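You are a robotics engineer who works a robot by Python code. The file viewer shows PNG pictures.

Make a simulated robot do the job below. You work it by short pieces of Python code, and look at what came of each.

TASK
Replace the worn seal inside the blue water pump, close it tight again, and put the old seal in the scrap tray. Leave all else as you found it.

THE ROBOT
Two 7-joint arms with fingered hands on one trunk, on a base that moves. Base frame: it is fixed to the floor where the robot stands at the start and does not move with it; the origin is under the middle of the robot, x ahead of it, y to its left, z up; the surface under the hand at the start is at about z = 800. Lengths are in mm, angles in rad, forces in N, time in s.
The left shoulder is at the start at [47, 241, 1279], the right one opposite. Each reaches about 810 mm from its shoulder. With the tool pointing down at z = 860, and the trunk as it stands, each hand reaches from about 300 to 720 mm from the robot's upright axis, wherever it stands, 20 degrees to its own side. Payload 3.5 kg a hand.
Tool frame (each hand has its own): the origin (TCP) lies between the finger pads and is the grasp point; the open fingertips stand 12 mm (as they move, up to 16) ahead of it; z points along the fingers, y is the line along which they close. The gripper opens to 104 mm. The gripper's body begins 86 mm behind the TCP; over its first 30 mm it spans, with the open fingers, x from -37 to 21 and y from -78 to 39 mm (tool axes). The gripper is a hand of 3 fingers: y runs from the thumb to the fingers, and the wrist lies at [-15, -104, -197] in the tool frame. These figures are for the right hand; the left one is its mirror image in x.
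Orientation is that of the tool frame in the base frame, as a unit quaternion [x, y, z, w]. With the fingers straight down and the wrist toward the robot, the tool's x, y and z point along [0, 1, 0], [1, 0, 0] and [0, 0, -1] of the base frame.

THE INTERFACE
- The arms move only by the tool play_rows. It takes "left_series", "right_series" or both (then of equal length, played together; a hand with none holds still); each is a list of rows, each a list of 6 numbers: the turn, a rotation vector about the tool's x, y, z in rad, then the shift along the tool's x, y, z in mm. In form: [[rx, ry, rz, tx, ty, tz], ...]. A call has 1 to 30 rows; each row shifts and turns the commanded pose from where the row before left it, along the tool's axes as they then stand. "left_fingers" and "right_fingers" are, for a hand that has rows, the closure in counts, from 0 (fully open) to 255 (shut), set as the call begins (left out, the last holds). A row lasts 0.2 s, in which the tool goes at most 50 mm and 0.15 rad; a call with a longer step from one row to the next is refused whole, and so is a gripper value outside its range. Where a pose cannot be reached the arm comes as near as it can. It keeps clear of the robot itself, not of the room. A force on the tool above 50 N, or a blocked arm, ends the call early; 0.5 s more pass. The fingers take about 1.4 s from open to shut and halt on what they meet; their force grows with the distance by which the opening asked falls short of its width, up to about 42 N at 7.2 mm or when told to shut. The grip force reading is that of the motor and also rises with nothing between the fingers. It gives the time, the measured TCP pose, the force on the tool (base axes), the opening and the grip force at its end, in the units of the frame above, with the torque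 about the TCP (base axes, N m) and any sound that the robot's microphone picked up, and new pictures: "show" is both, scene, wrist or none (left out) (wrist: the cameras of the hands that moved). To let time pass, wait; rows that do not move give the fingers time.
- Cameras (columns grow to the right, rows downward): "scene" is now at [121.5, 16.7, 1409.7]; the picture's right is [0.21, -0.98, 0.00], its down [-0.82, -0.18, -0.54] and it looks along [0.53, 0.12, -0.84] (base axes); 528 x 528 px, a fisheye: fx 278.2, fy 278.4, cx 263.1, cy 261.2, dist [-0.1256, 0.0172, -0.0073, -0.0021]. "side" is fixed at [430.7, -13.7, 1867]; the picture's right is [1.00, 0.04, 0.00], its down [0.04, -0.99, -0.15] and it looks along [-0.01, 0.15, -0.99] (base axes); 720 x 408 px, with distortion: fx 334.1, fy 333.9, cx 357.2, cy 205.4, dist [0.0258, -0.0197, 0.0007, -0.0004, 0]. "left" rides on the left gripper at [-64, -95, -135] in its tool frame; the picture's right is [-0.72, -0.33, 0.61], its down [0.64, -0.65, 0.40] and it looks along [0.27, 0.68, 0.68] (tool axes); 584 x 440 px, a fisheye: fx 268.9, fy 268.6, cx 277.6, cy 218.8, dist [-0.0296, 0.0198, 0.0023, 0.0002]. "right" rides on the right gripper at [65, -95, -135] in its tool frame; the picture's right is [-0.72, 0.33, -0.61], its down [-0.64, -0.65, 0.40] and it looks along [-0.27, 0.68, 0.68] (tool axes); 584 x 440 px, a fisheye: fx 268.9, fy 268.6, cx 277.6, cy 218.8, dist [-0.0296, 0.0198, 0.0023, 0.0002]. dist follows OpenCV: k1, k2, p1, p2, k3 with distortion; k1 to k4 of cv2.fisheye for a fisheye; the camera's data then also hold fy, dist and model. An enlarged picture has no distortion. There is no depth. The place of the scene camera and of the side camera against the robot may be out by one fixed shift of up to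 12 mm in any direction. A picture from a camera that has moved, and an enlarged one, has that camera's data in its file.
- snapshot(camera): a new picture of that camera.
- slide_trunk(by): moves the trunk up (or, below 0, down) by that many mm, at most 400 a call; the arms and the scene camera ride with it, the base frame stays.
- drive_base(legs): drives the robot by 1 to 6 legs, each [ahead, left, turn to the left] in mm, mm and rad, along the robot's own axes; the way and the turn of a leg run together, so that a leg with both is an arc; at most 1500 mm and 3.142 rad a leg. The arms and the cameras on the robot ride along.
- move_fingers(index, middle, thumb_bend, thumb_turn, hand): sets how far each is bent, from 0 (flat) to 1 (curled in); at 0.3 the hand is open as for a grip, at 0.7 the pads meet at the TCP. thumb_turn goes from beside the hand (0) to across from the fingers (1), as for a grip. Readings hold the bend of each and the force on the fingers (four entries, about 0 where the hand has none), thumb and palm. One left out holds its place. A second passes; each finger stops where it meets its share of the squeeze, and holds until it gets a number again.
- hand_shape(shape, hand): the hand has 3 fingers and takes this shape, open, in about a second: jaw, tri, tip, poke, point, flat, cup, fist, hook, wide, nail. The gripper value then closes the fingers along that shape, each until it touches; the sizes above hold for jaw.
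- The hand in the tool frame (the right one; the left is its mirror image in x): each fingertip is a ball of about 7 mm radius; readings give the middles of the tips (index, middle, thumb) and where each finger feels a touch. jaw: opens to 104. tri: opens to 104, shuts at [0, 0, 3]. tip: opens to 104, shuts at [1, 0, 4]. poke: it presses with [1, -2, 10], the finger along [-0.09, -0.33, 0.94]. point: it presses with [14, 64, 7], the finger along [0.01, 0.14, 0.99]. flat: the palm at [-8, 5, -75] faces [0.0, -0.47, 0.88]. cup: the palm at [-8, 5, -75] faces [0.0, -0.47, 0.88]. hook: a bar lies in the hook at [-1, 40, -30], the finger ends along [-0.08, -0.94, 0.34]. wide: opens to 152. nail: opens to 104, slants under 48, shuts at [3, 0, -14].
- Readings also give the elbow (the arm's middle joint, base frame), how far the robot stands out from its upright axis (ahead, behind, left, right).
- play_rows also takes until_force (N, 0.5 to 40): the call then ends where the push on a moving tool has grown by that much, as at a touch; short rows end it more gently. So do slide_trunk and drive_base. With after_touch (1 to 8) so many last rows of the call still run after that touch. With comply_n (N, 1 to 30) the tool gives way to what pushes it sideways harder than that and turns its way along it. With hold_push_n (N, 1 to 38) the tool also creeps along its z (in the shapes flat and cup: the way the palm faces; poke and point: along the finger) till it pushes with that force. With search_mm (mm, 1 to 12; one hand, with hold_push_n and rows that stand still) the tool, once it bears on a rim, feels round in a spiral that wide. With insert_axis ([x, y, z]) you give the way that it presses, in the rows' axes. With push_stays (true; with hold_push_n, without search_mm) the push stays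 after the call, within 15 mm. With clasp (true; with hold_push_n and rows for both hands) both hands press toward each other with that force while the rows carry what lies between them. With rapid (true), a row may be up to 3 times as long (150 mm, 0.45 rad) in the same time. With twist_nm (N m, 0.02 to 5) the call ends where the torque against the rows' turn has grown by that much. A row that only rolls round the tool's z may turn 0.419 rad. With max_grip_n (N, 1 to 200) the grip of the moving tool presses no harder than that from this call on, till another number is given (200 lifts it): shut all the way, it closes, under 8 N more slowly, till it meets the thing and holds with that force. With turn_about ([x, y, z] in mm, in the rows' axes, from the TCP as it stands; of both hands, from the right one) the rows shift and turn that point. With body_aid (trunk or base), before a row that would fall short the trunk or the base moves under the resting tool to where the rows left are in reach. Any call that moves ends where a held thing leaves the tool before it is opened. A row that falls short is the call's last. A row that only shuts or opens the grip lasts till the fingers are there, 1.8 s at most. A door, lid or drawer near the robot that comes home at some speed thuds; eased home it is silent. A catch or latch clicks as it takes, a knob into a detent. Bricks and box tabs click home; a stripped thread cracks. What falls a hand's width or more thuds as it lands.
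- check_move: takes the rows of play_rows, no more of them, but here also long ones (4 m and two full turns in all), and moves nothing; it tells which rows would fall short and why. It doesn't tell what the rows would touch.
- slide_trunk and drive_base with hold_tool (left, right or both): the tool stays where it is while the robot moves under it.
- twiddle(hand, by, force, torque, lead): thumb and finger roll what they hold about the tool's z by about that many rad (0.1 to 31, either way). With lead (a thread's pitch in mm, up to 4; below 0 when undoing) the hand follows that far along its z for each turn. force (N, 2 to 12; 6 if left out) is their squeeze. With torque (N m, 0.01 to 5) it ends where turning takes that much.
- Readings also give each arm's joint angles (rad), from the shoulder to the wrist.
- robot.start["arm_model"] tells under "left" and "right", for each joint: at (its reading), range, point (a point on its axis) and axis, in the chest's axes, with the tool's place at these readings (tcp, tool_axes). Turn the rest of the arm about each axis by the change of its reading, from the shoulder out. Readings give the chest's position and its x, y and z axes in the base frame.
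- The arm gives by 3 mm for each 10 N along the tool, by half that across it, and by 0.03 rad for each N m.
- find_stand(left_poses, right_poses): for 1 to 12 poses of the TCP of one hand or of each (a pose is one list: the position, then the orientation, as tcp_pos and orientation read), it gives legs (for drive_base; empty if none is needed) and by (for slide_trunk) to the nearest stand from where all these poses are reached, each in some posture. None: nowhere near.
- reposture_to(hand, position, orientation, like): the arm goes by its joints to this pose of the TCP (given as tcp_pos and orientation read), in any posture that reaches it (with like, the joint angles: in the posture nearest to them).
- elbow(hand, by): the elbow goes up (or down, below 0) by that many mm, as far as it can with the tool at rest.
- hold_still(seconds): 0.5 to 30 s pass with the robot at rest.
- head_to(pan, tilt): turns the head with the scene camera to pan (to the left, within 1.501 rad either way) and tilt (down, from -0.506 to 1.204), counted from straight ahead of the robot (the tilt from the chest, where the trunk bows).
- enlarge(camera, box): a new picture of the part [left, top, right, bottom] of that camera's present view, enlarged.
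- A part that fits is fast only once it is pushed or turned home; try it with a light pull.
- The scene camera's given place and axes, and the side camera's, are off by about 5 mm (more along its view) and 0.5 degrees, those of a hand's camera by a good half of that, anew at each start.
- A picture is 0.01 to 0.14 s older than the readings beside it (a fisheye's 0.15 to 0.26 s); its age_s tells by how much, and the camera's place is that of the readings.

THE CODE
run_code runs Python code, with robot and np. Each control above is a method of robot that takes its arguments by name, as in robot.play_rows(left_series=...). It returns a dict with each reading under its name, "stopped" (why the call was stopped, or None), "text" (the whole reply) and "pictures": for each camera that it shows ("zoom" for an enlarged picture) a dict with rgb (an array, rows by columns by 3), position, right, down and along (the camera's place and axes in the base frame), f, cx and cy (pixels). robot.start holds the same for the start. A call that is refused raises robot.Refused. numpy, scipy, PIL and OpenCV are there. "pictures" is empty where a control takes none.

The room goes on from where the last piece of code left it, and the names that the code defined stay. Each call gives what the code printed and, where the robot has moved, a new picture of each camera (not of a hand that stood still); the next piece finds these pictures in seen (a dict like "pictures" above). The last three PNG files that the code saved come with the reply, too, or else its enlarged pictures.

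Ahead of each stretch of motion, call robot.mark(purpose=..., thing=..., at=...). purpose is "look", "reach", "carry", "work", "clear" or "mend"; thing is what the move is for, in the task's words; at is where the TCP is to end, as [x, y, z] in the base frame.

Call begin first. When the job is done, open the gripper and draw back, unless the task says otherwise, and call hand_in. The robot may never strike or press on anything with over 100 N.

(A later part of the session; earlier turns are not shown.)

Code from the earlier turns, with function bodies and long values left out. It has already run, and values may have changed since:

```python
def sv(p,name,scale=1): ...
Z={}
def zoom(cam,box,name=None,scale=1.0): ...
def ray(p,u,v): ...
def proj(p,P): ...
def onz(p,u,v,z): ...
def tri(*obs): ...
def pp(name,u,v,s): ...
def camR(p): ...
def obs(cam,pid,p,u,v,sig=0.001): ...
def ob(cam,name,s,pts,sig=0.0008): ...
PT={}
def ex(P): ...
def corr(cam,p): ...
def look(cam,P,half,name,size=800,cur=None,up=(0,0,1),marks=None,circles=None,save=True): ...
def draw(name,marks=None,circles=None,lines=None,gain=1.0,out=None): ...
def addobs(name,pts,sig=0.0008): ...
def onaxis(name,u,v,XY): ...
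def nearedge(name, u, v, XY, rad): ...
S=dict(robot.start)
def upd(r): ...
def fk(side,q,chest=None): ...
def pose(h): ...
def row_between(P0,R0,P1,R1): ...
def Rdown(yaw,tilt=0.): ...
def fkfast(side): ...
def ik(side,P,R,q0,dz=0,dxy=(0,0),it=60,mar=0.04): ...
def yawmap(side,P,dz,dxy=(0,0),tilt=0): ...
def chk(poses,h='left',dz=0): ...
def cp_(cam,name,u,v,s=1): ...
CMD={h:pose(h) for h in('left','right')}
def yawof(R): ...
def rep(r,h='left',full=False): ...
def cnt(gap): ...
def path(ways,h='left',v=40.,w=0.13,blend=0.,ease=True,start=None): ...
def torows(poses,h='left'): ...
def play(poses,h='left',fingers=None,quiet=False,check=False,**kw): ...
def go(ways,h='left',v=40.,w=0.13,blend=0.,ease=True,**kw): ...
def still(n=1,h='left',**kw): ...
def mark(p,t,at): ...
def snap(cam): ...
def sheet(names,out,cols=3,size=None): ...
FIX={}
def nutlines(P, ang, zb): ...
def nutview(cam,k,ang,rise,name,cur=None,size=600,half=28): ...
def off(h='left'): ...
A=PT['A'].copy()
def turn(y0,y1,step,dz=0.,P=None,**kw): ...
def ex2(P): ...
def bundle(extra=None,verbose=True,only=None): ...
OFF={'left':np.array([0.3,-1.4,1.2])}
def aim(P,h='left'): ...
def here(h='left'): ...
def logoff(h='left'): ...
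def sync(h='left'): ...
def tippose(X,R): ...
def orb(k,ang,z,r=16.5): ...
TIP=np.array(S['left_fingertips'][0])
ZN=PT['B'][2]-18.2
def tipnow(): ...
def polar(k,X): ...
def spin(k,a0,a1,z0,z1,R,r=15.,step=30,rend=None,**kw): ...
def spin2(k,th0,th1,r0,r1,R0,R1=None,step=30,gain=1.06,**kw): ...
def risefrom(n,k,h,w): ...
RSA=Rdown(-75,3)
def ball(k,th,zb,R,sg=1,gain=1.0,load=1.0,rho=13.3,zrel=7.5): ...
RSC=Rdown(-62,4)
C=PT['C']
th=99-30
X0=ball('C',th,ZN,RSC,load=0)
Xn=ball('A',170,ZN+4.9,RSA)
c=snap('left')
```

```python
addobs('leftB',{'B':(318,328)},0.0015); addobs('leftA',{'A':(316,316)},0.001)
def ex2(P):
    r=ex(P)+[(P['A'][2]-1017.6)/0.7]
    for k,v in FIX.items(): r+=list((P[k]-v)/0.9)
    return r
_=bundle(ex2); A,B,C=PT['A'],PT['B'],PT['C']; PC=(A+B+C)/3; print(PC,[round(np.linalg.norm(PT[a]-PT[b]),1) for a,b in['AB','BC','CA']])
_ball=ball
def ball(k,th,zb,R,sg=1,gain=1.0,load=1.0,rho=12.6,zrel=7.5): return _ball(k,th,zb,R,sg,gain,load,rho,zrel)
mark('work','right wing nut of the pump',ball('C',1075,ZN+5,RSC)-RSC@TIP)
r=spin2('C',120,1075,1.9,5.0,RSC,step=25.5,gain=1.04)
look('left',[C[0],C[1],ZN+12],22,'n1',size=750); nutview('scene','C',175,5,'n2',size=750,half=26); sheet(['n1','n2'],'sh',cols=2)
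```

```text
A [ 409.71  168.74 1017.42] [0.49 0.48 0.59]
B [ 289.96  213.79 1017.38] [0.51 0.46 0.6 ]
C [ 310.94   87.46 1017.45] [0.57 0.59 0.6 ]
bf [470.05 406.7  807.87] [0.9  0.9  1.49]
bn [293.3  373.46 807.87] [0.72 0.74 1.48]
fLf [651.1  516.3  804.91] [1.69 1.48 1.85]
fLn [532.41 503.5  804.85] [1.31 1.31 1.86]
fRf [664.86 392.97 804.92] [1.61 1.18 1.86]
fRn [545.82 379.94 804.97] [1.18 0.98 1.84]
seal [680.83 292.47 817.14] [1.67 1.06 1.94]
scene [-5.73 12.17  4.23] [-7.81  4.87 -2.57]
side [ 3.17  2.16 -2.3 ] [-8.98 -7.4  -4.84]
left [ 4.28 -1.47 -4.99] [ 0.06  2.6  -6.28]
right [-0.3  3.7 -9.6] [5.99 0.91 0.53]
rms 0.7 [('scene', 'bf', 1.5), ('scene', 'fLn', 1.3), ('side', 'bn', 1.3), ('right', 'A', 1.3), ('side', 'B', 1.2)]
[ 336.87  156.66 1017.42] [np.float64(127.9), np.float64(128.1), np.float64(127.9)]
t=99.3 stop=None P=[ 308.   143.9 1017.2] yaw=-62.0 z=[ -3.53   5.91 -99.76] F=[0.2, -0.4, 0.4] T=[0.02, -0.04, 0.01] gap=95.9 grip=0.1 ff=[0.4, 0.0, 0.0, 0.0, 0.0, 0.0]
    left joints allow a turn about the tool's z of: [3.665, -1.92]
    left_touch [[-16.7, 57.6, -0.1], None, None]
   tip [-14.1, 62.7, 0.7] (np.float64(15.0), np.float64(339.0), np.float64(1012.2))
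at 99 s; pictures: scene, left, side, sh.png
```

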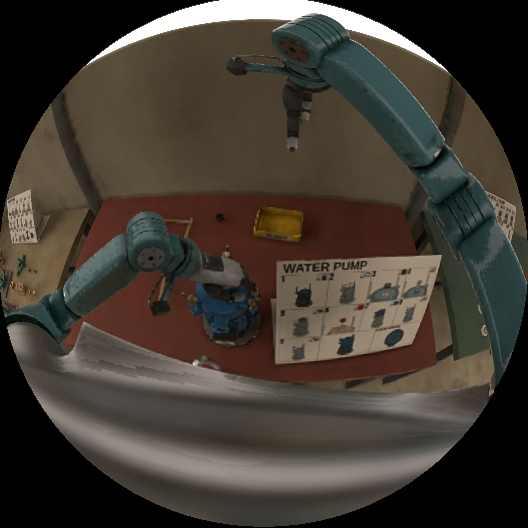

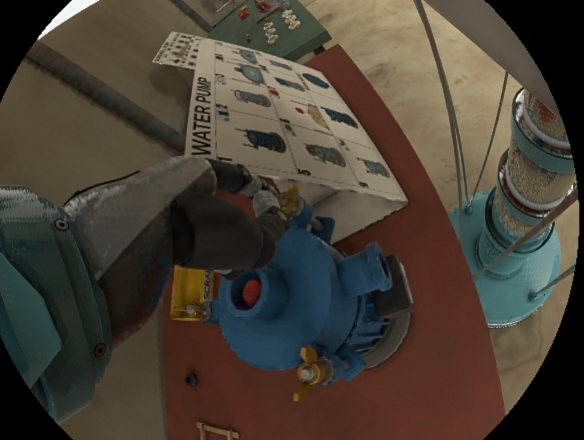

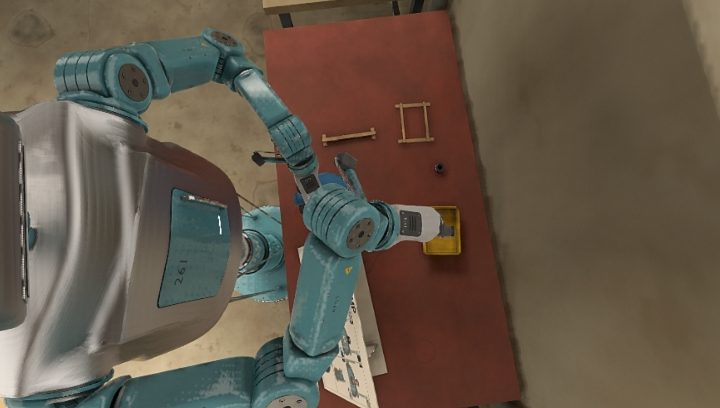

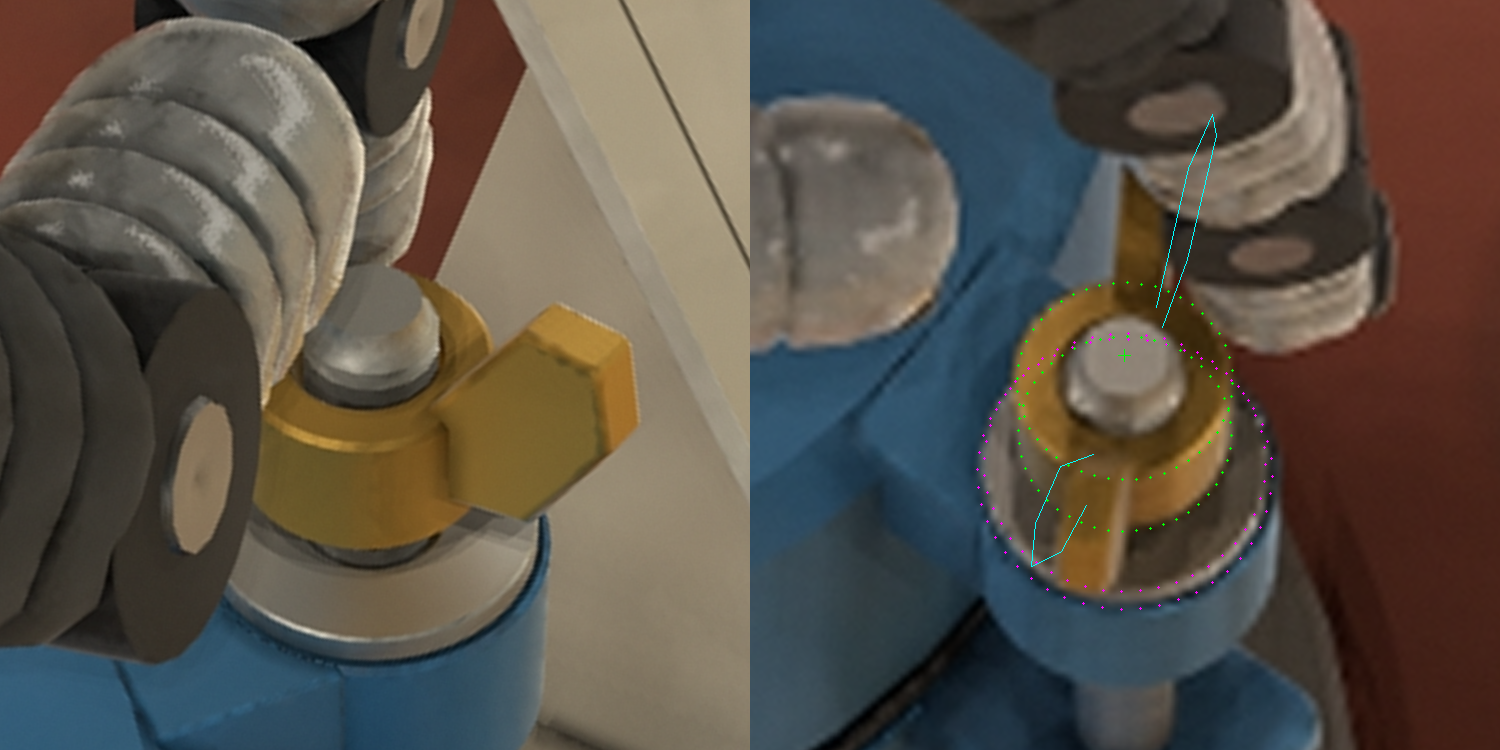

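```python
print(chk([([402,394,900],Rdown(-79.4)),([402,394,815],Rdown(-79.4)),([425,398,815],Rdown(-79.4))]))
tgt=np.array([C[0],C[1],1013.2])
mark('reach','right wing nut of the pump',tgt)
P0,R0=CMD['left']
r=go([(P0+[1,-0.5,18],R0),(aim([C[0]-2,C[1]+30,1052]),Rdown(-72))],blend=8,v=20)
r=upd(robot.hand_shape(shape='tip',hand='left'))
r=go([(aim(tgt+[0,3,32]),Rdown(-80)),(aim(tgt+[0,0,20]),Rdown(-80))],blend=5,v=10,fingers=cnt(27),max_grip_n=6); logoff()
r=go([(aim(tgt),Rdown(-80))],v=6,until_force=5); logoff(); print(S['left_fingertips'])
nutview('left','C',10,5,'n1',size=750,half=30); nutview('scene','C',10,5,'n2',size=750,half=30); sheet(['n1','n2'],'sh',cols=2)
```

```text
left hand would fall short: row 2, 3 (row 2: the arm is stretched; short by 5.0 mm and 0.0 rad; the last pose is in reach with the trunk moved by -100.0 mm; with body_aid the robot looks for a place from which the rows are in reach)
t=100.6 stop=None P=[ 308.7  118.6 1051.8] yaw=-71.9 z=[  -0.13   -0.43 -100.  ] F=[-0.1, -0.2, 0.7] T=[-0.01, -0.01, -0.02] gap=95.9 grip=0.0 ff=[0.0, 0.0, 0.1, 0.0, 0.1, 0.1]
    left joints allow a turn about the tool's z of: [3.665, -1.745]
t=103.3 stop=None P=[ 310.9   88.  1033.7] yaw=-80.0 z=[   0.02   -0.2  -100.  ] F=[1.1, -0.1, 0.3] T=[0.0, 0.0, 0.03] gap=26.0 grip=0.0 ff=[0.0, 0.0, 0.1, 0.0, 0.1, 0.0]
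    left joints allow a turn about the tool's z of: [3.491, -1.745]
   read-cmd [-0.04 -0.96  2.3 ] fk-cmd [-0.23 -0.27  2.92] rot [-1.99 -0.17 -0.28] chest [9.2, 0.4, 1392.0]
t=105.2 stop=None P=[ 312.2   88.5 1013.1] yaw=-80.0 z=[   0.02   -0.2  -100.  ] F=[-0.9, 0.1, -0.5] T=[0.0, -0.01, 0.0] gap=24.9 grip=0.1 ff=[0.1, 0.0, 0.1, 0.2, 0.1, 0.0]
    left joints allow a turn about the tool's z of: [3.491, -1.571]
   read-cmd [ 1.26 -0.46  1.7 ] fk-cmd [ 0.99 -0.55  3.  ] rot [-1.99 -0.17 -0.28] chest [9.2, 0.4, 1392.0]
[[-0.5, 19.8, 3.8], [8.7, -3.5, -47.1], [-0.1, -20.6, 2.6]]
at 105 s; pictures: scene, left, side, sh.png
```

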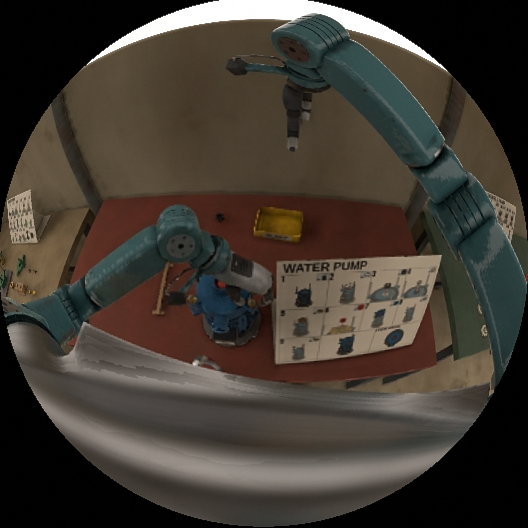

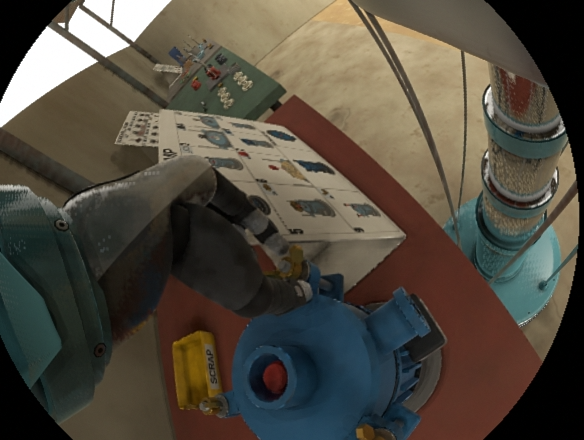

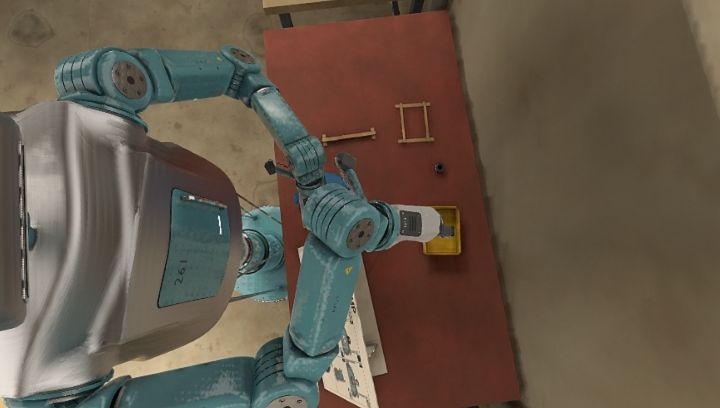

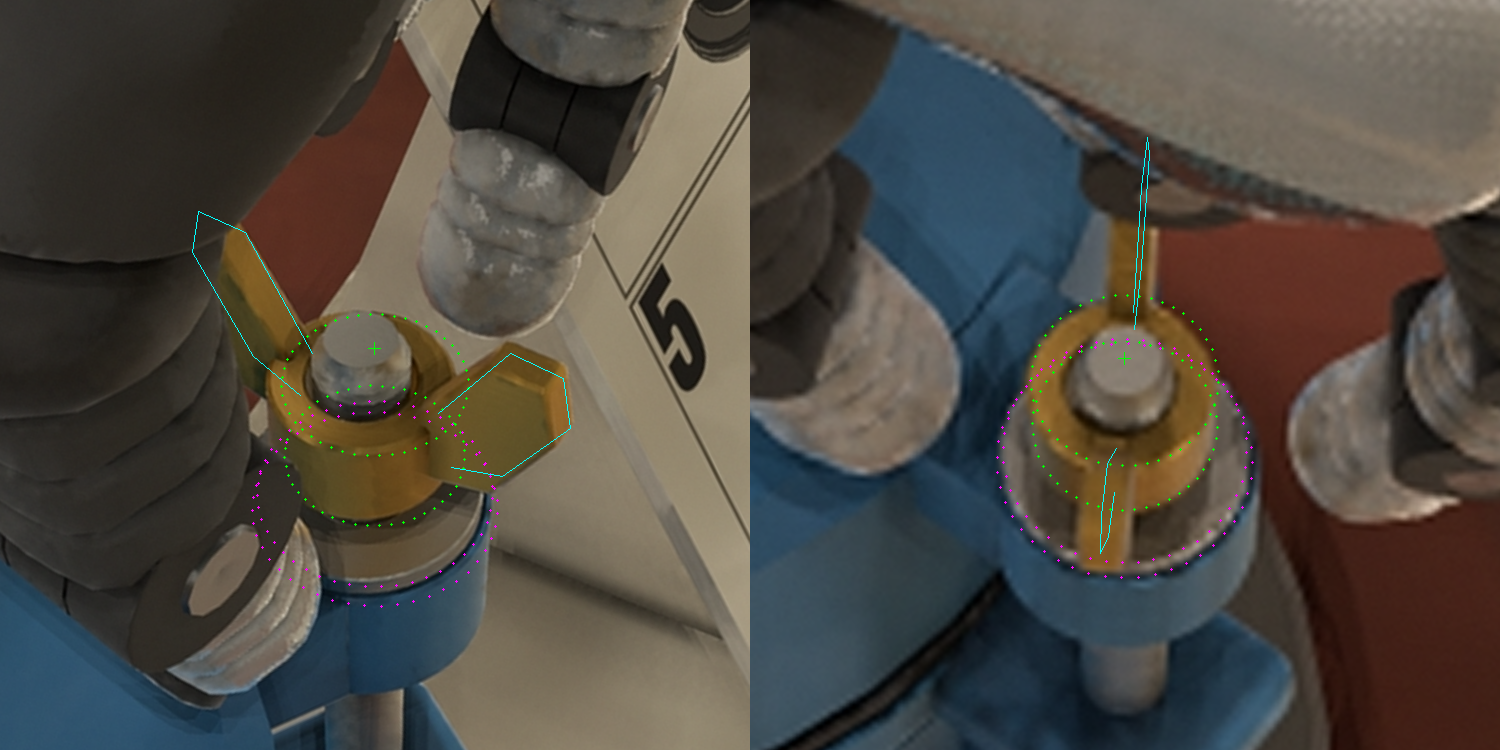

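```python
addobs('n1',{'C':(363,340)}); addobs('n2',{'C':(1122-750,367)})
mark('carry','right wing nut of the pump',tgt+[0,0,25])
r=still(2,fingers=255,max_grip_n=5); print(S['left_fingertips'])
P0,R0=CMD['left']
r=play([(P0+[0,0,d],R0) for d in(2,5,9,14,19,25)],until_force=3.5); print(S['left_fingertips'])
P,R=pose('left')
look('left',P-[0,0,8],30,'n1',size=750); look('scene',P-[0,0,8],30,'n2',size=750); sheet(['n1','n2'],'sh',cols=2)
```

```text
t=106.5 stop=None P=[ 312.5   88.2 1013.1] yaw=-80.0 z=[   0.03   -0.4  -100.  ] F=[0.5, -1.4, 0.4] T=[0.03, 0.02, -0.01] gap=11.5 grip=4.8 ff=[5.8, 0.0, 0.0, 0.0, 4.4, 0.1]
    left joints allow a turn about the tool's z of: [3.491, -1.571]
    left_mean force [0.44, -0.61, 0.32]
    left_touch [[0.0, 6.1, 3.6], None, [-1.9, -8.2, 3.1]]
[[-1.3, 11.9, 3.6], [9.1, -3.5, -50.1], [-0.9, -14.5, 3.3]]
t=108.1 stop=None P=[ 311.3   87.  1038.7] yaw=-80.0 z=[   0.02   -0.2  -100.  ] F=[0.0, 0.5, 0.3] T=[0.03, -0.01, 0.03] gap=8.0 grip=5.5 ff=[4.8, 0.0, 0.1, 0.1, 4.8, 0.0]
    left joints allow a turn about the tool's z of: [3.491, -1.745]
    left_touch [[0.0, 6.3, 3.9], None, [-0.6, -8.3, 3.0]]
[[-0.6, 11.8, 5.3], [8.4, -3.6, -55.8], [0.0, -14.5, 2.8]]
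at 108 s; pictures: scene, left, side, sh.png
```

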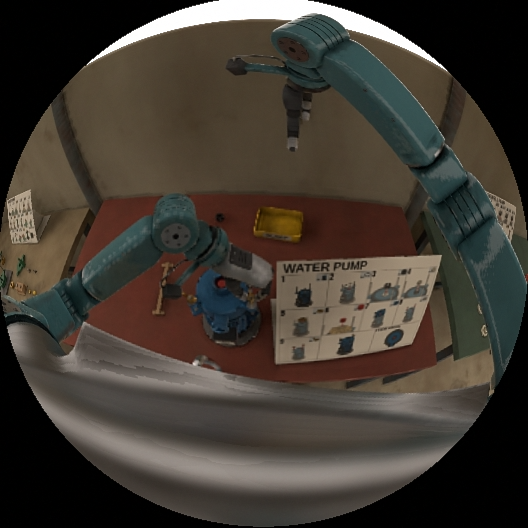

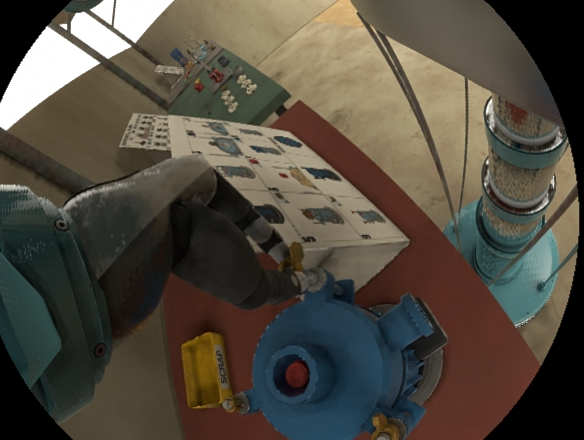

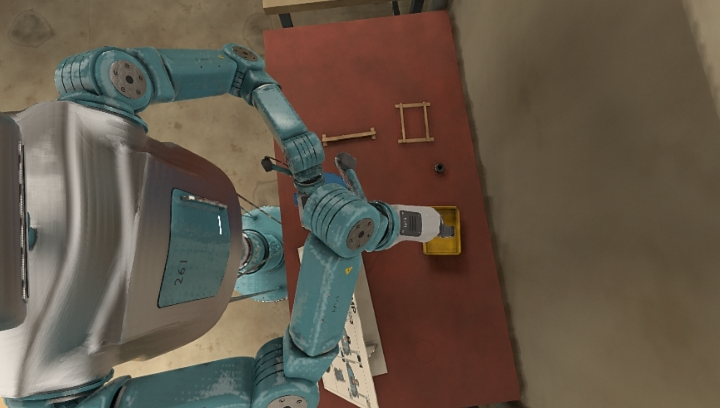

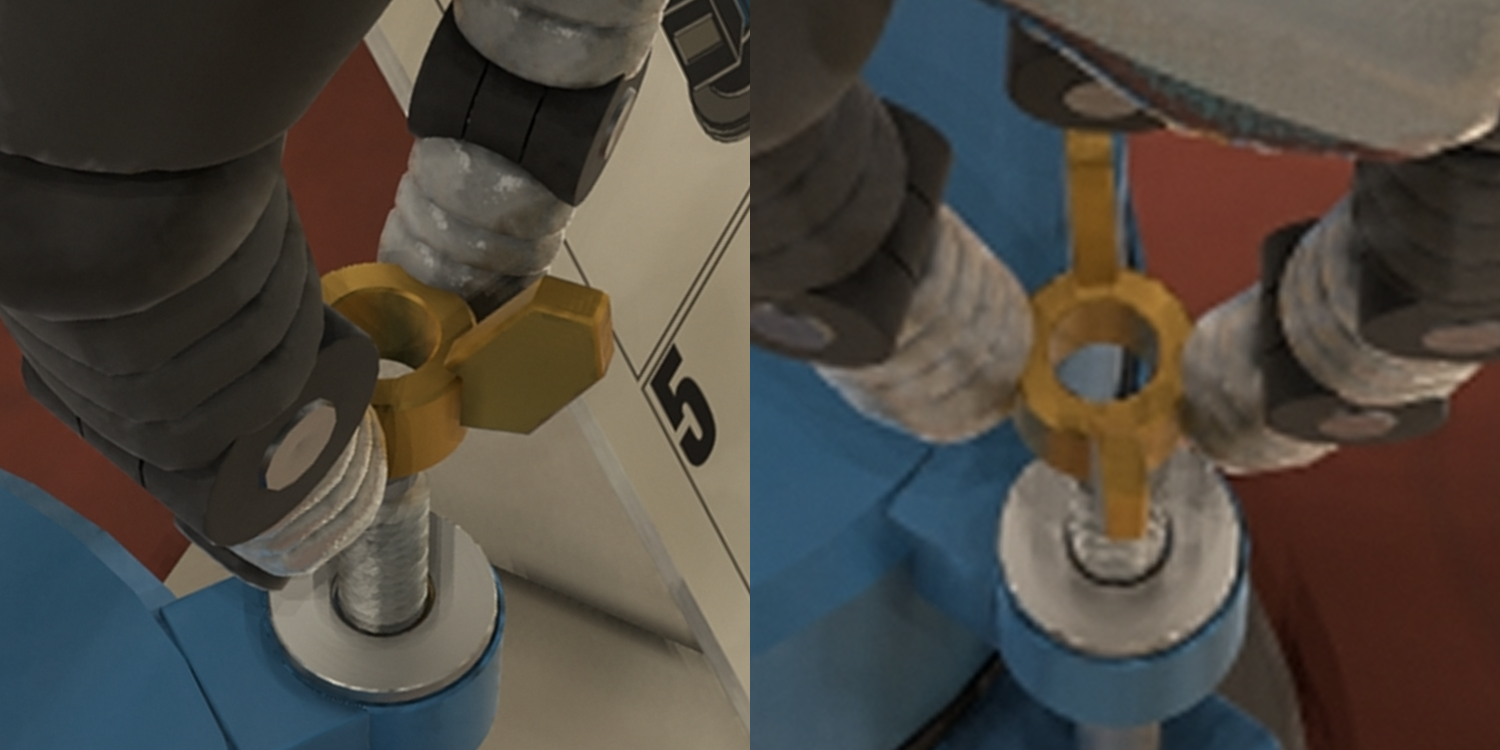

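```python
def barpt(s):
    u=(PT['bf']-PT['bn']); u/=np.linalg.norm(u); return PT['bn']+u*s
def over(X,R,held):  # TCP that puts the tool-frame point 'held' at X
    return np.array(X,float)-R@np.array(held,float)
NUT=np.array([-0.3,-1.0,9.0])
OFF['left']=np.array([0.3,-1.1,2.0])
RB=Rdown(-72); tg=over(barpt(102),RB,NUT)
mark('carry','right wing nut of the pump',tg)
r=go([(aim([315,110,1052]),Rdown(-80)),(aim([360,300,1050]),Rdown(-75)),(aim(tg+[0,0,90]),RB),(aim(tg+[0,0,22]),RB)],blend=35,v=45,check=True); logoff()
c=snap('left'); look('left',barpt(88),105,'lbar',size=1100,cur=c,marks=[PT['bf'],PT['bn'],barpt(102)])
P,R=pose('left')
look('left',P-[0,0,15],35,'n1',size=750,marks=[barpt(102),P+R@NUT]); look('scene',P-[0,0,15],35,'n2',size=750,marks=[barpt(102),P+R@NUT]); sheet(['n1','n2'],'sh',cols=2)
```

```text
t=111.1 stop=None P=[395.9 391.3 839.2] yaw=-72.1 z=[  -0.2    -0.03 -100.  ] F=[-0.2, 0.2, -0.1] T=[0.0, 0.03, 0.01] gap=8.0 grip=4.9 ff=[4.7, 0.1, 0.1, 0.0, 4.6, 0.0]
    left joints allow a turn about the tool's z of: [0.349, -3.84]
    left_touch [[-0.1, 6.0, 4.1], None, [-0.5, -8.1, 3.0]]
   read-cmd [ 2.06 -1.25  2.33] fk-cmd [ 0.8  -0.56  1.53] rot [-0.31  1.97 -0.96] chest [9.3, 1.4, 1390.2]
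at 111 s; pictures: scene, left, side, lbar.png, sh.png
```

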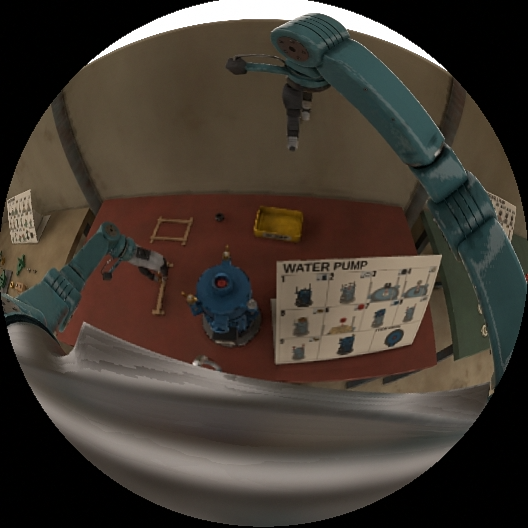

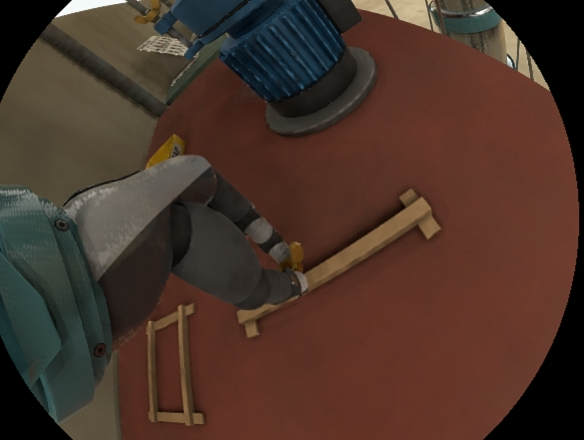

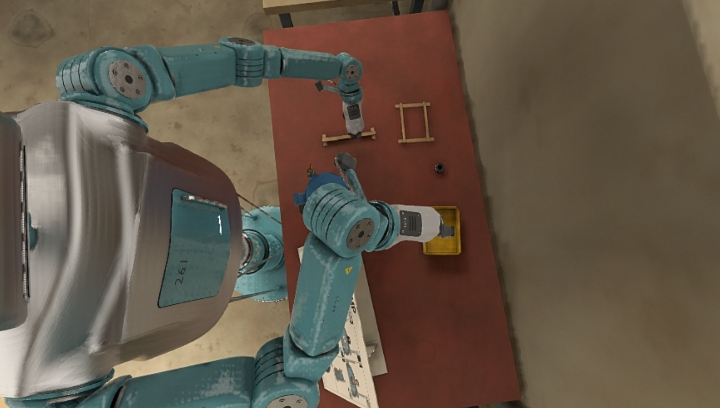

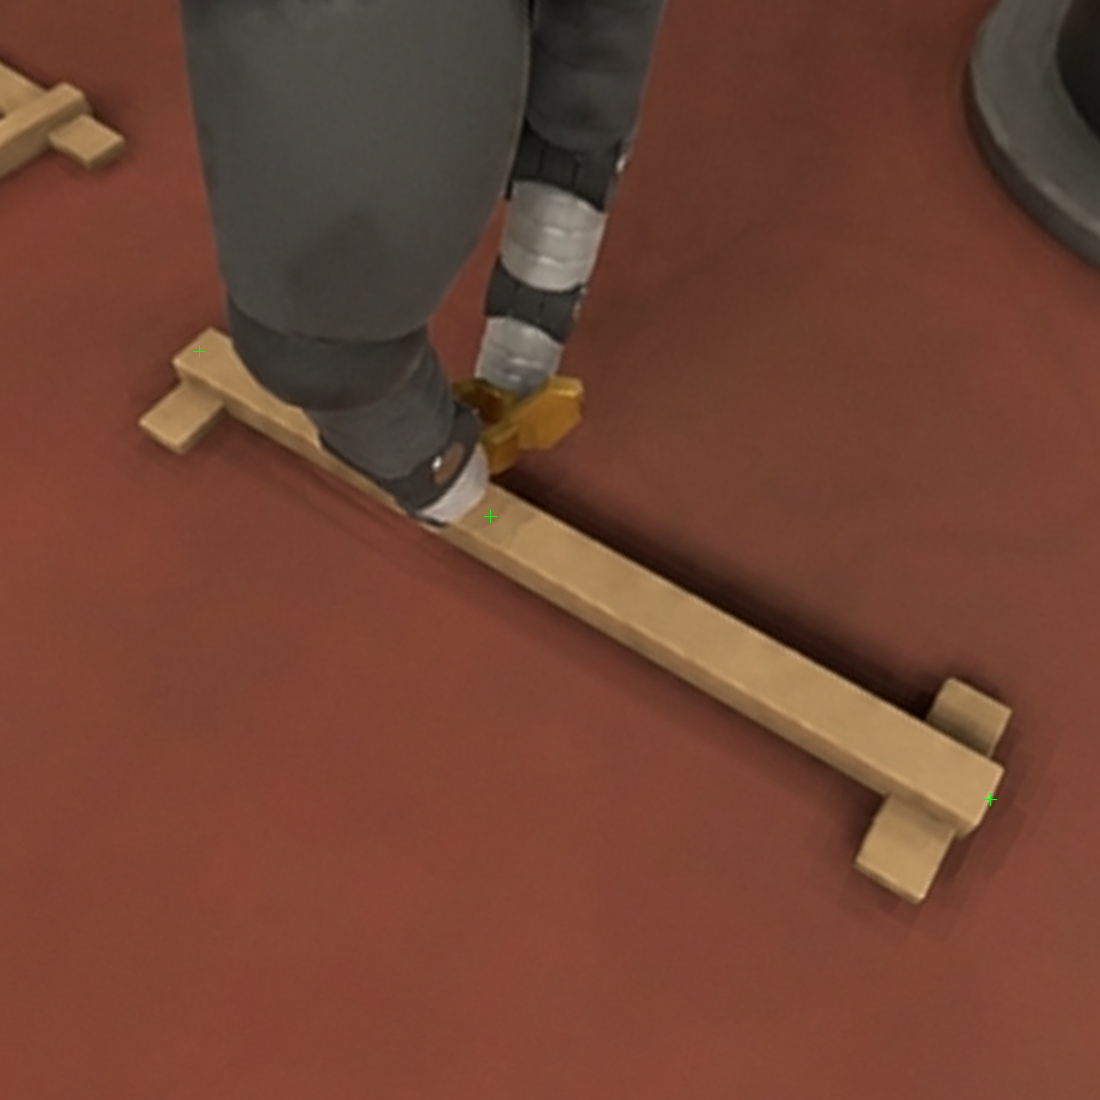

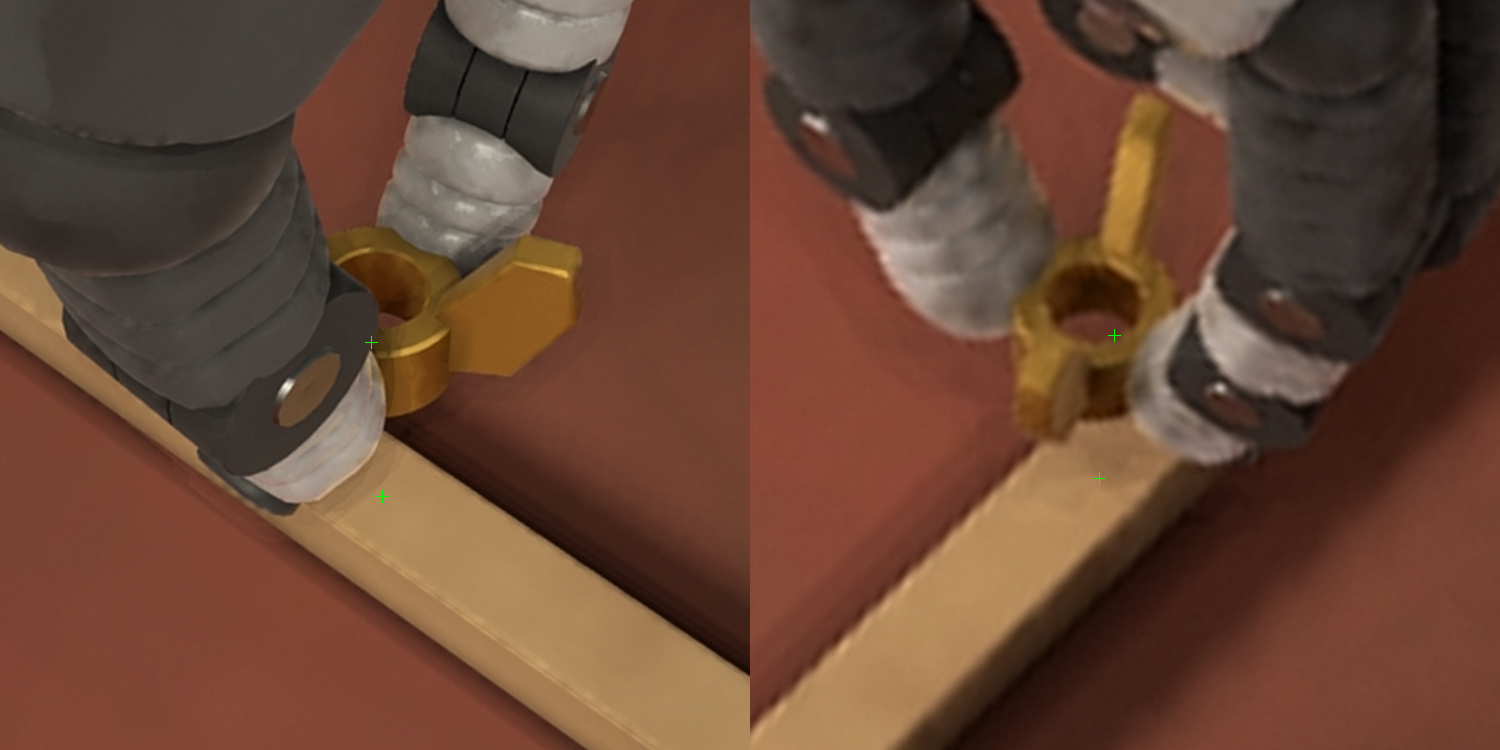

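```python
addobs('lbar',{'bf':(193,346),'bn':(990,796),'fRn':(106,151)},0.001)
X,e=tri((Z['n1'],375,283),(Z['n2'],343,296)); print('hub top',X,e,'in tool',R.T@(X-P))
_=bundle(ex2,only=['A','B','C','bf','bn','seal'])
for n,pts in(('n1',[(600,577),(480,616)]),('n2',[(150,583),(260,623)])):
    print(n,[onz(Z[n],u,v,PT['bf'][2]) for u,v in pts])
u=(PT['bf']-PT['bn']); u/=np.linalg.norm(u); nrm=np.array([-u[1],u[0],0])
for n,pts in(('n1',[(600,577),(480,616)]),('n2',[(150,583),(260,623)])):
    print(n,[round(float((onz(Z[n],a,b,PT['bf'][2])-PT['bn'])@nrm),2) for a,b in pts])
print('nut lateral',(X-PT['bn'])@nrm)
```

```text
hub top [393.63 392.35 839.14] [0.86, 0.86] in tool [-1.84 -1.7   0.06]
A [ 409.77  169.04 1017.47] [0.48 0.45 0.58]
B [ 290.14  214.02 1017.43] [0.48 0.43 0.59]
C [ 311.11   87.84 1017.5 ] [0.53 0.52 0.59]
bf [469.77 406.59 808.92] [0.76 0.7  1.04]
bn [293.37 373.43 808.91] [0.62 0.6  1.04]
seal [681.16 292.9  817.07] [1.34 0.98 1.53]
scene [-5.48 11.74  4.53] [-7.91  4.74 -1.85]
side [ 2.95  2.08 -2.49] [-8.68 -7.9  -5.39]
left [ 4.94 -1.35 -5.29] [ 0.26  2.84 -6.01]
right [ 0.04  3.8  -8.85] [5.76 0.97 0.54]
rms 0.71 [('left', 'fRn', 1.5), ('scene', 'fLn', 1.5), ('right', 'A', 1.3), ('scene', 'bf', 1.3), ('left', 'A', 1.3)]
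n1 [array([372.56, 382.62, 808.92]), array([376.55, 394.33, 808.92])]
n2 [array([371.2 , 394.49, 808.92]), array([376.35, 384.45, 808.92])]
n1 [-5.59, 5.17]
n2 [6.32, -4.5]
nut lateral 0.07402714499753893
at 111 s; pictures: none, as the robot has not moved
```

```python
P0,R0=CMD['left']; off_keep=OFF['left'].copy()
def sync(h='left'):
    CMD[h]=pose(h); OFF[h]=np.zeros(3)
r=play([(P0-[0,0,d],R0) for d in(5,10,14,17,19,20.3,21.2)]); print(S['left_fingertips'])
PARK={'C':(here().copy(),R0)}
mark('clear','right wing nut of the pump',here()+[0,0,40])
r=still(2,fingers=cnt(27))
P0,R0=CMD['left']
r=go([(P0+[0,0,30],R0)],v=15)
c=snap('left'); Xn=barpt(102)
look('left',Xn+[0,0,10],30,'n1',size=750,marks=[Xn,Xn+[0,0,9]]); look('scene',Xn+[0,0,10],30,'n2',size=750,marks=[Xn,Xn+[0,0,9]]); sheet(['n1','n2'],'sh',cols=2)
```

```text
t=112.8 stop=None P=[393.7 391.5 817.2] yaw=-71.9 z=[  -0.23    0.17 -100.  ] F=[-0.7, 0.1, 2.4] T=[-0.02, 0.01, 0.02] gap=8.0 grip=5.1 ff=[5.4, 0.0, 0.0, 0.1, 5.4, 0.0]
    left joints allow a turn about the tool's z of: [0.0, -3.665]
    left_touch [[-0.3, 6.3, 5.2], None, [-1.7, -7.8, 2.8]]
[[-0.6, 11.8, 5.3], [9.0, -1.6, -57.0], [-0.7, -14.2, 2.8]]
t=114.2 stop=None P=[393.5 390.2 815.7] yaw=-71.9 z=[  -0.23    0.17 -100.  ] F=[0.2, -0.2, -0.7] T=[0.01, 0.02, 0.0] gap=27.7 grip=0.0 ff=[0.0, 0.1, 0.0, 0.0, 0.0, 0.0]
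    left joints allow a turn about the tool's z of: [0.0, -3.665]
    left_mean force [-0.17, -0.03, 0.68]
t=115.4 stop=None P=[393.8 392.  846.5] yaw=-71.9 z=[  -0.23    0.17 -100.  ] F=[-0.1, 0.7, -0.3] T=[0.0, -0.01, -0.01] gap=27.4 grip=0.0 ff=[0.0, 0.0, 0.0, 0.0, 0.0, 0.0]
    left joints allow a turn about the tool's z of: [0.349, -4.014]
at 115 s; pictures: scene, left, side, sh.png
```

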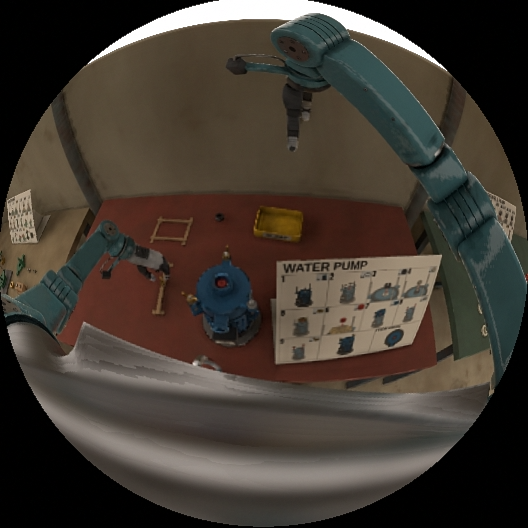

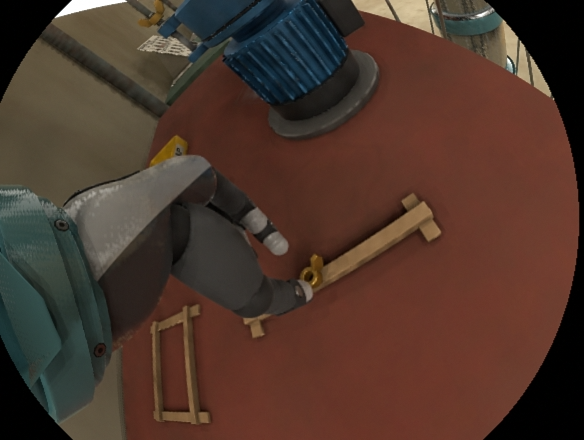

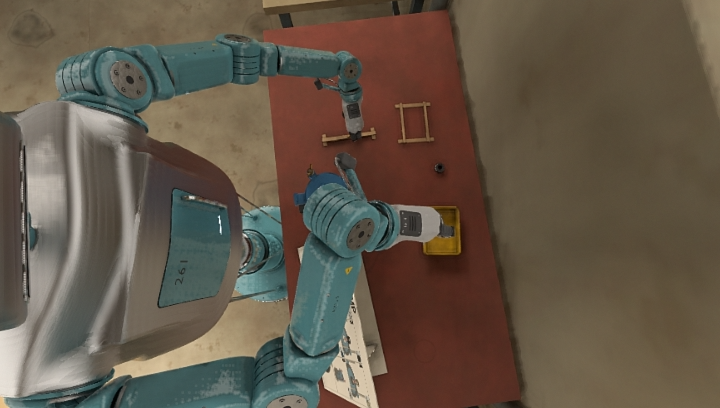

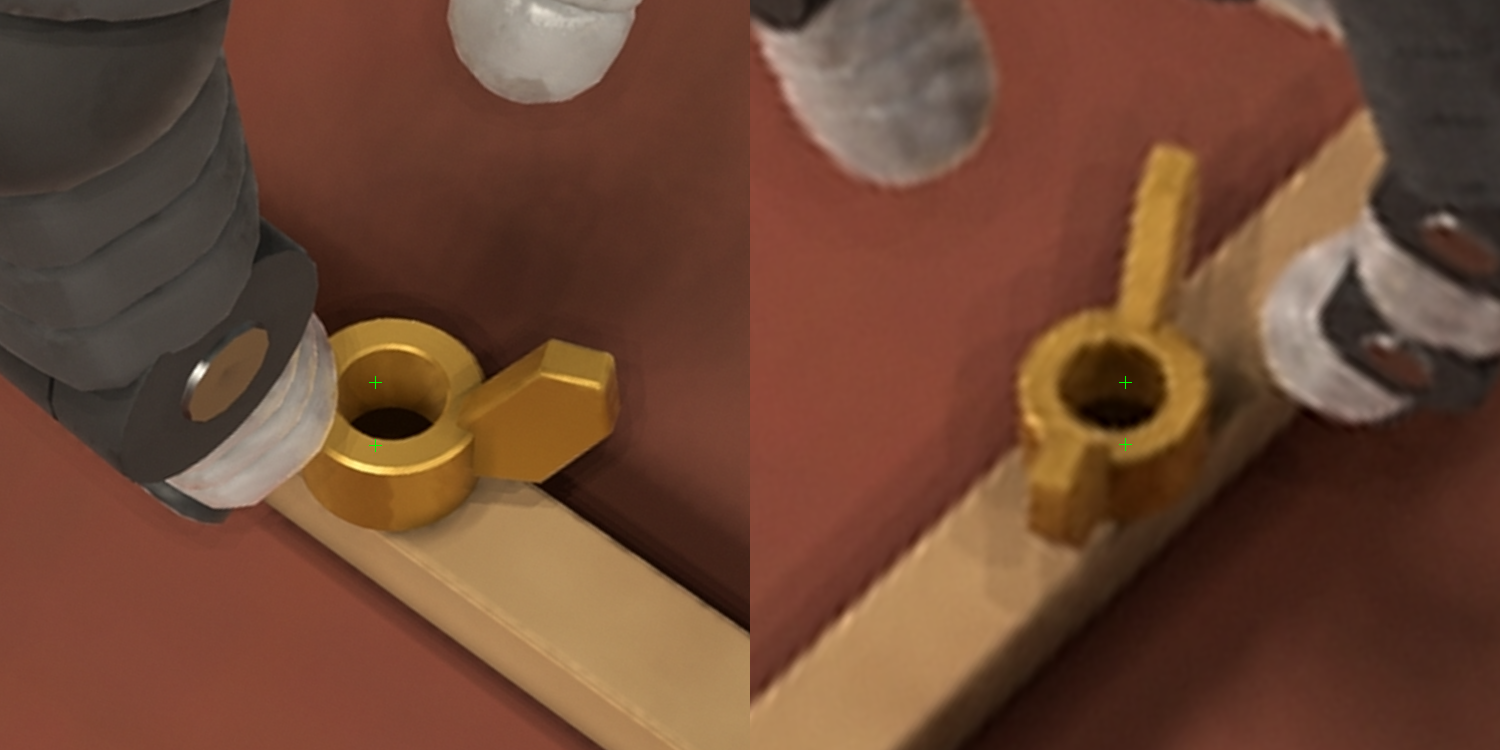

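```python
NUTS={}
X,e=tri((Z['n1'],392,394),(Z['n2'],363,384)); NUTS['C']=X; print(X,e)
OFF['left']=np.array([0.3,-1.2,1.6])
def lift_nut(k,yaw,via):
    P=PT[k]; R=Rdown(yaw); tgt=np.array([P[0],P[1],1013.2])-R@np.array([-0.3,-0.8,0])
    nm={'A':'far','B':'left','C':'right'}[k]+' wing nut of the pump'
    mark('reach',nm,tgt)
    r=go(via+[(aim(tgt+[0,8,38]),R),(aim(tgt+[0,0,20]),R)],blend=22,v=45,fingers=cnt(27),check=True,quiet=True); logoff()
    r=go([(aim(tgt),R)],v=6,until_force=5)
    if r['stopped']: return r
    mark('carry',nm,tgt+[0,0,25])
    r=still(2,fingers=255,max_grip_n=5)
    P0,R0=CMD['left']
    r=play([(P0+[0,0,d],R0) for d in(2,5,9,14,19,25)],until_force=3.5)
    P,R=pose('left')
    look('left',P-[0,0,8],30,'n1',size=750); look('scene',P-[0,0,8],30,'n2',size=750); sheet(['n1','n2'],'sh',cols=2)
lift_nut('A',-92,[(aim([398,350,960]),Rdown(-78)),(aim([405,270,1052]),Rdown(-88))])
```

```text
[391.98 392.18 818.55] [0.46, 0.46]
   read-cmd [-0.04 -1.43  1.1 ] fk-cmd [ 3.12 -0.6   1.34] rot [-3.96  2.07  0.91] chest [11.3, 0.9, 1392.2]
t=119.4 stop=None P=[ 411.   168.6 1013.7] yaw=-91.9 z=[  -0.01   -0.6  -100.  ] F=[-0.6, -0.4, -1.0] T=[0.03, -0.01, -0.03] gap=27.4 grip=0.1 ff=[0.0, 0.0, 0.0, 0.1, 0.0, 0.0]
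    left joints allow a turn about the tool's z of: [2.443, -2.793]
t=121.1 stop=None P=[ 411.1  169.  1013.6] yaw=-91.9 z=[  -0.01   -0.6  -100.  ] F=[0.8, 0.1, 0.1] T=[0.02, 0.0, -0.02] gap=11.6 grip=5.1 ff=[4.2, 0.0, 0.1, 0.1, 4.7, 0.0]
    left joints allow a turn about the tool's z of: [2.443, -2.793]
    left_mean force [0.34, 0.31, -0.02]
    left_touch [[0.0, 7.8, 4.8], None, [-1.7, -7.0, 2.5]]
t=122.7 stop=None P=[ 411.5  169.4 1038.1] yaw=-91.9 z=[  -0.01   -0.6  -100.  ] F=[0.0, 1.0, 1.0] T=[-0.01, -0.01, 0.0] gap=11.6 grip=5.0 ff=[4.4, 0.0, 0.0, 0.0, 4.5, 0.1]
    left joints allow a turn about the tool's z of: [2.443, -2.618]
    left_touch [[0.0, 7.5, 4.2], None, [-2.2, -7.2, 3.6]]
at 123 s; pictures: scene, left, side, sh.png
```

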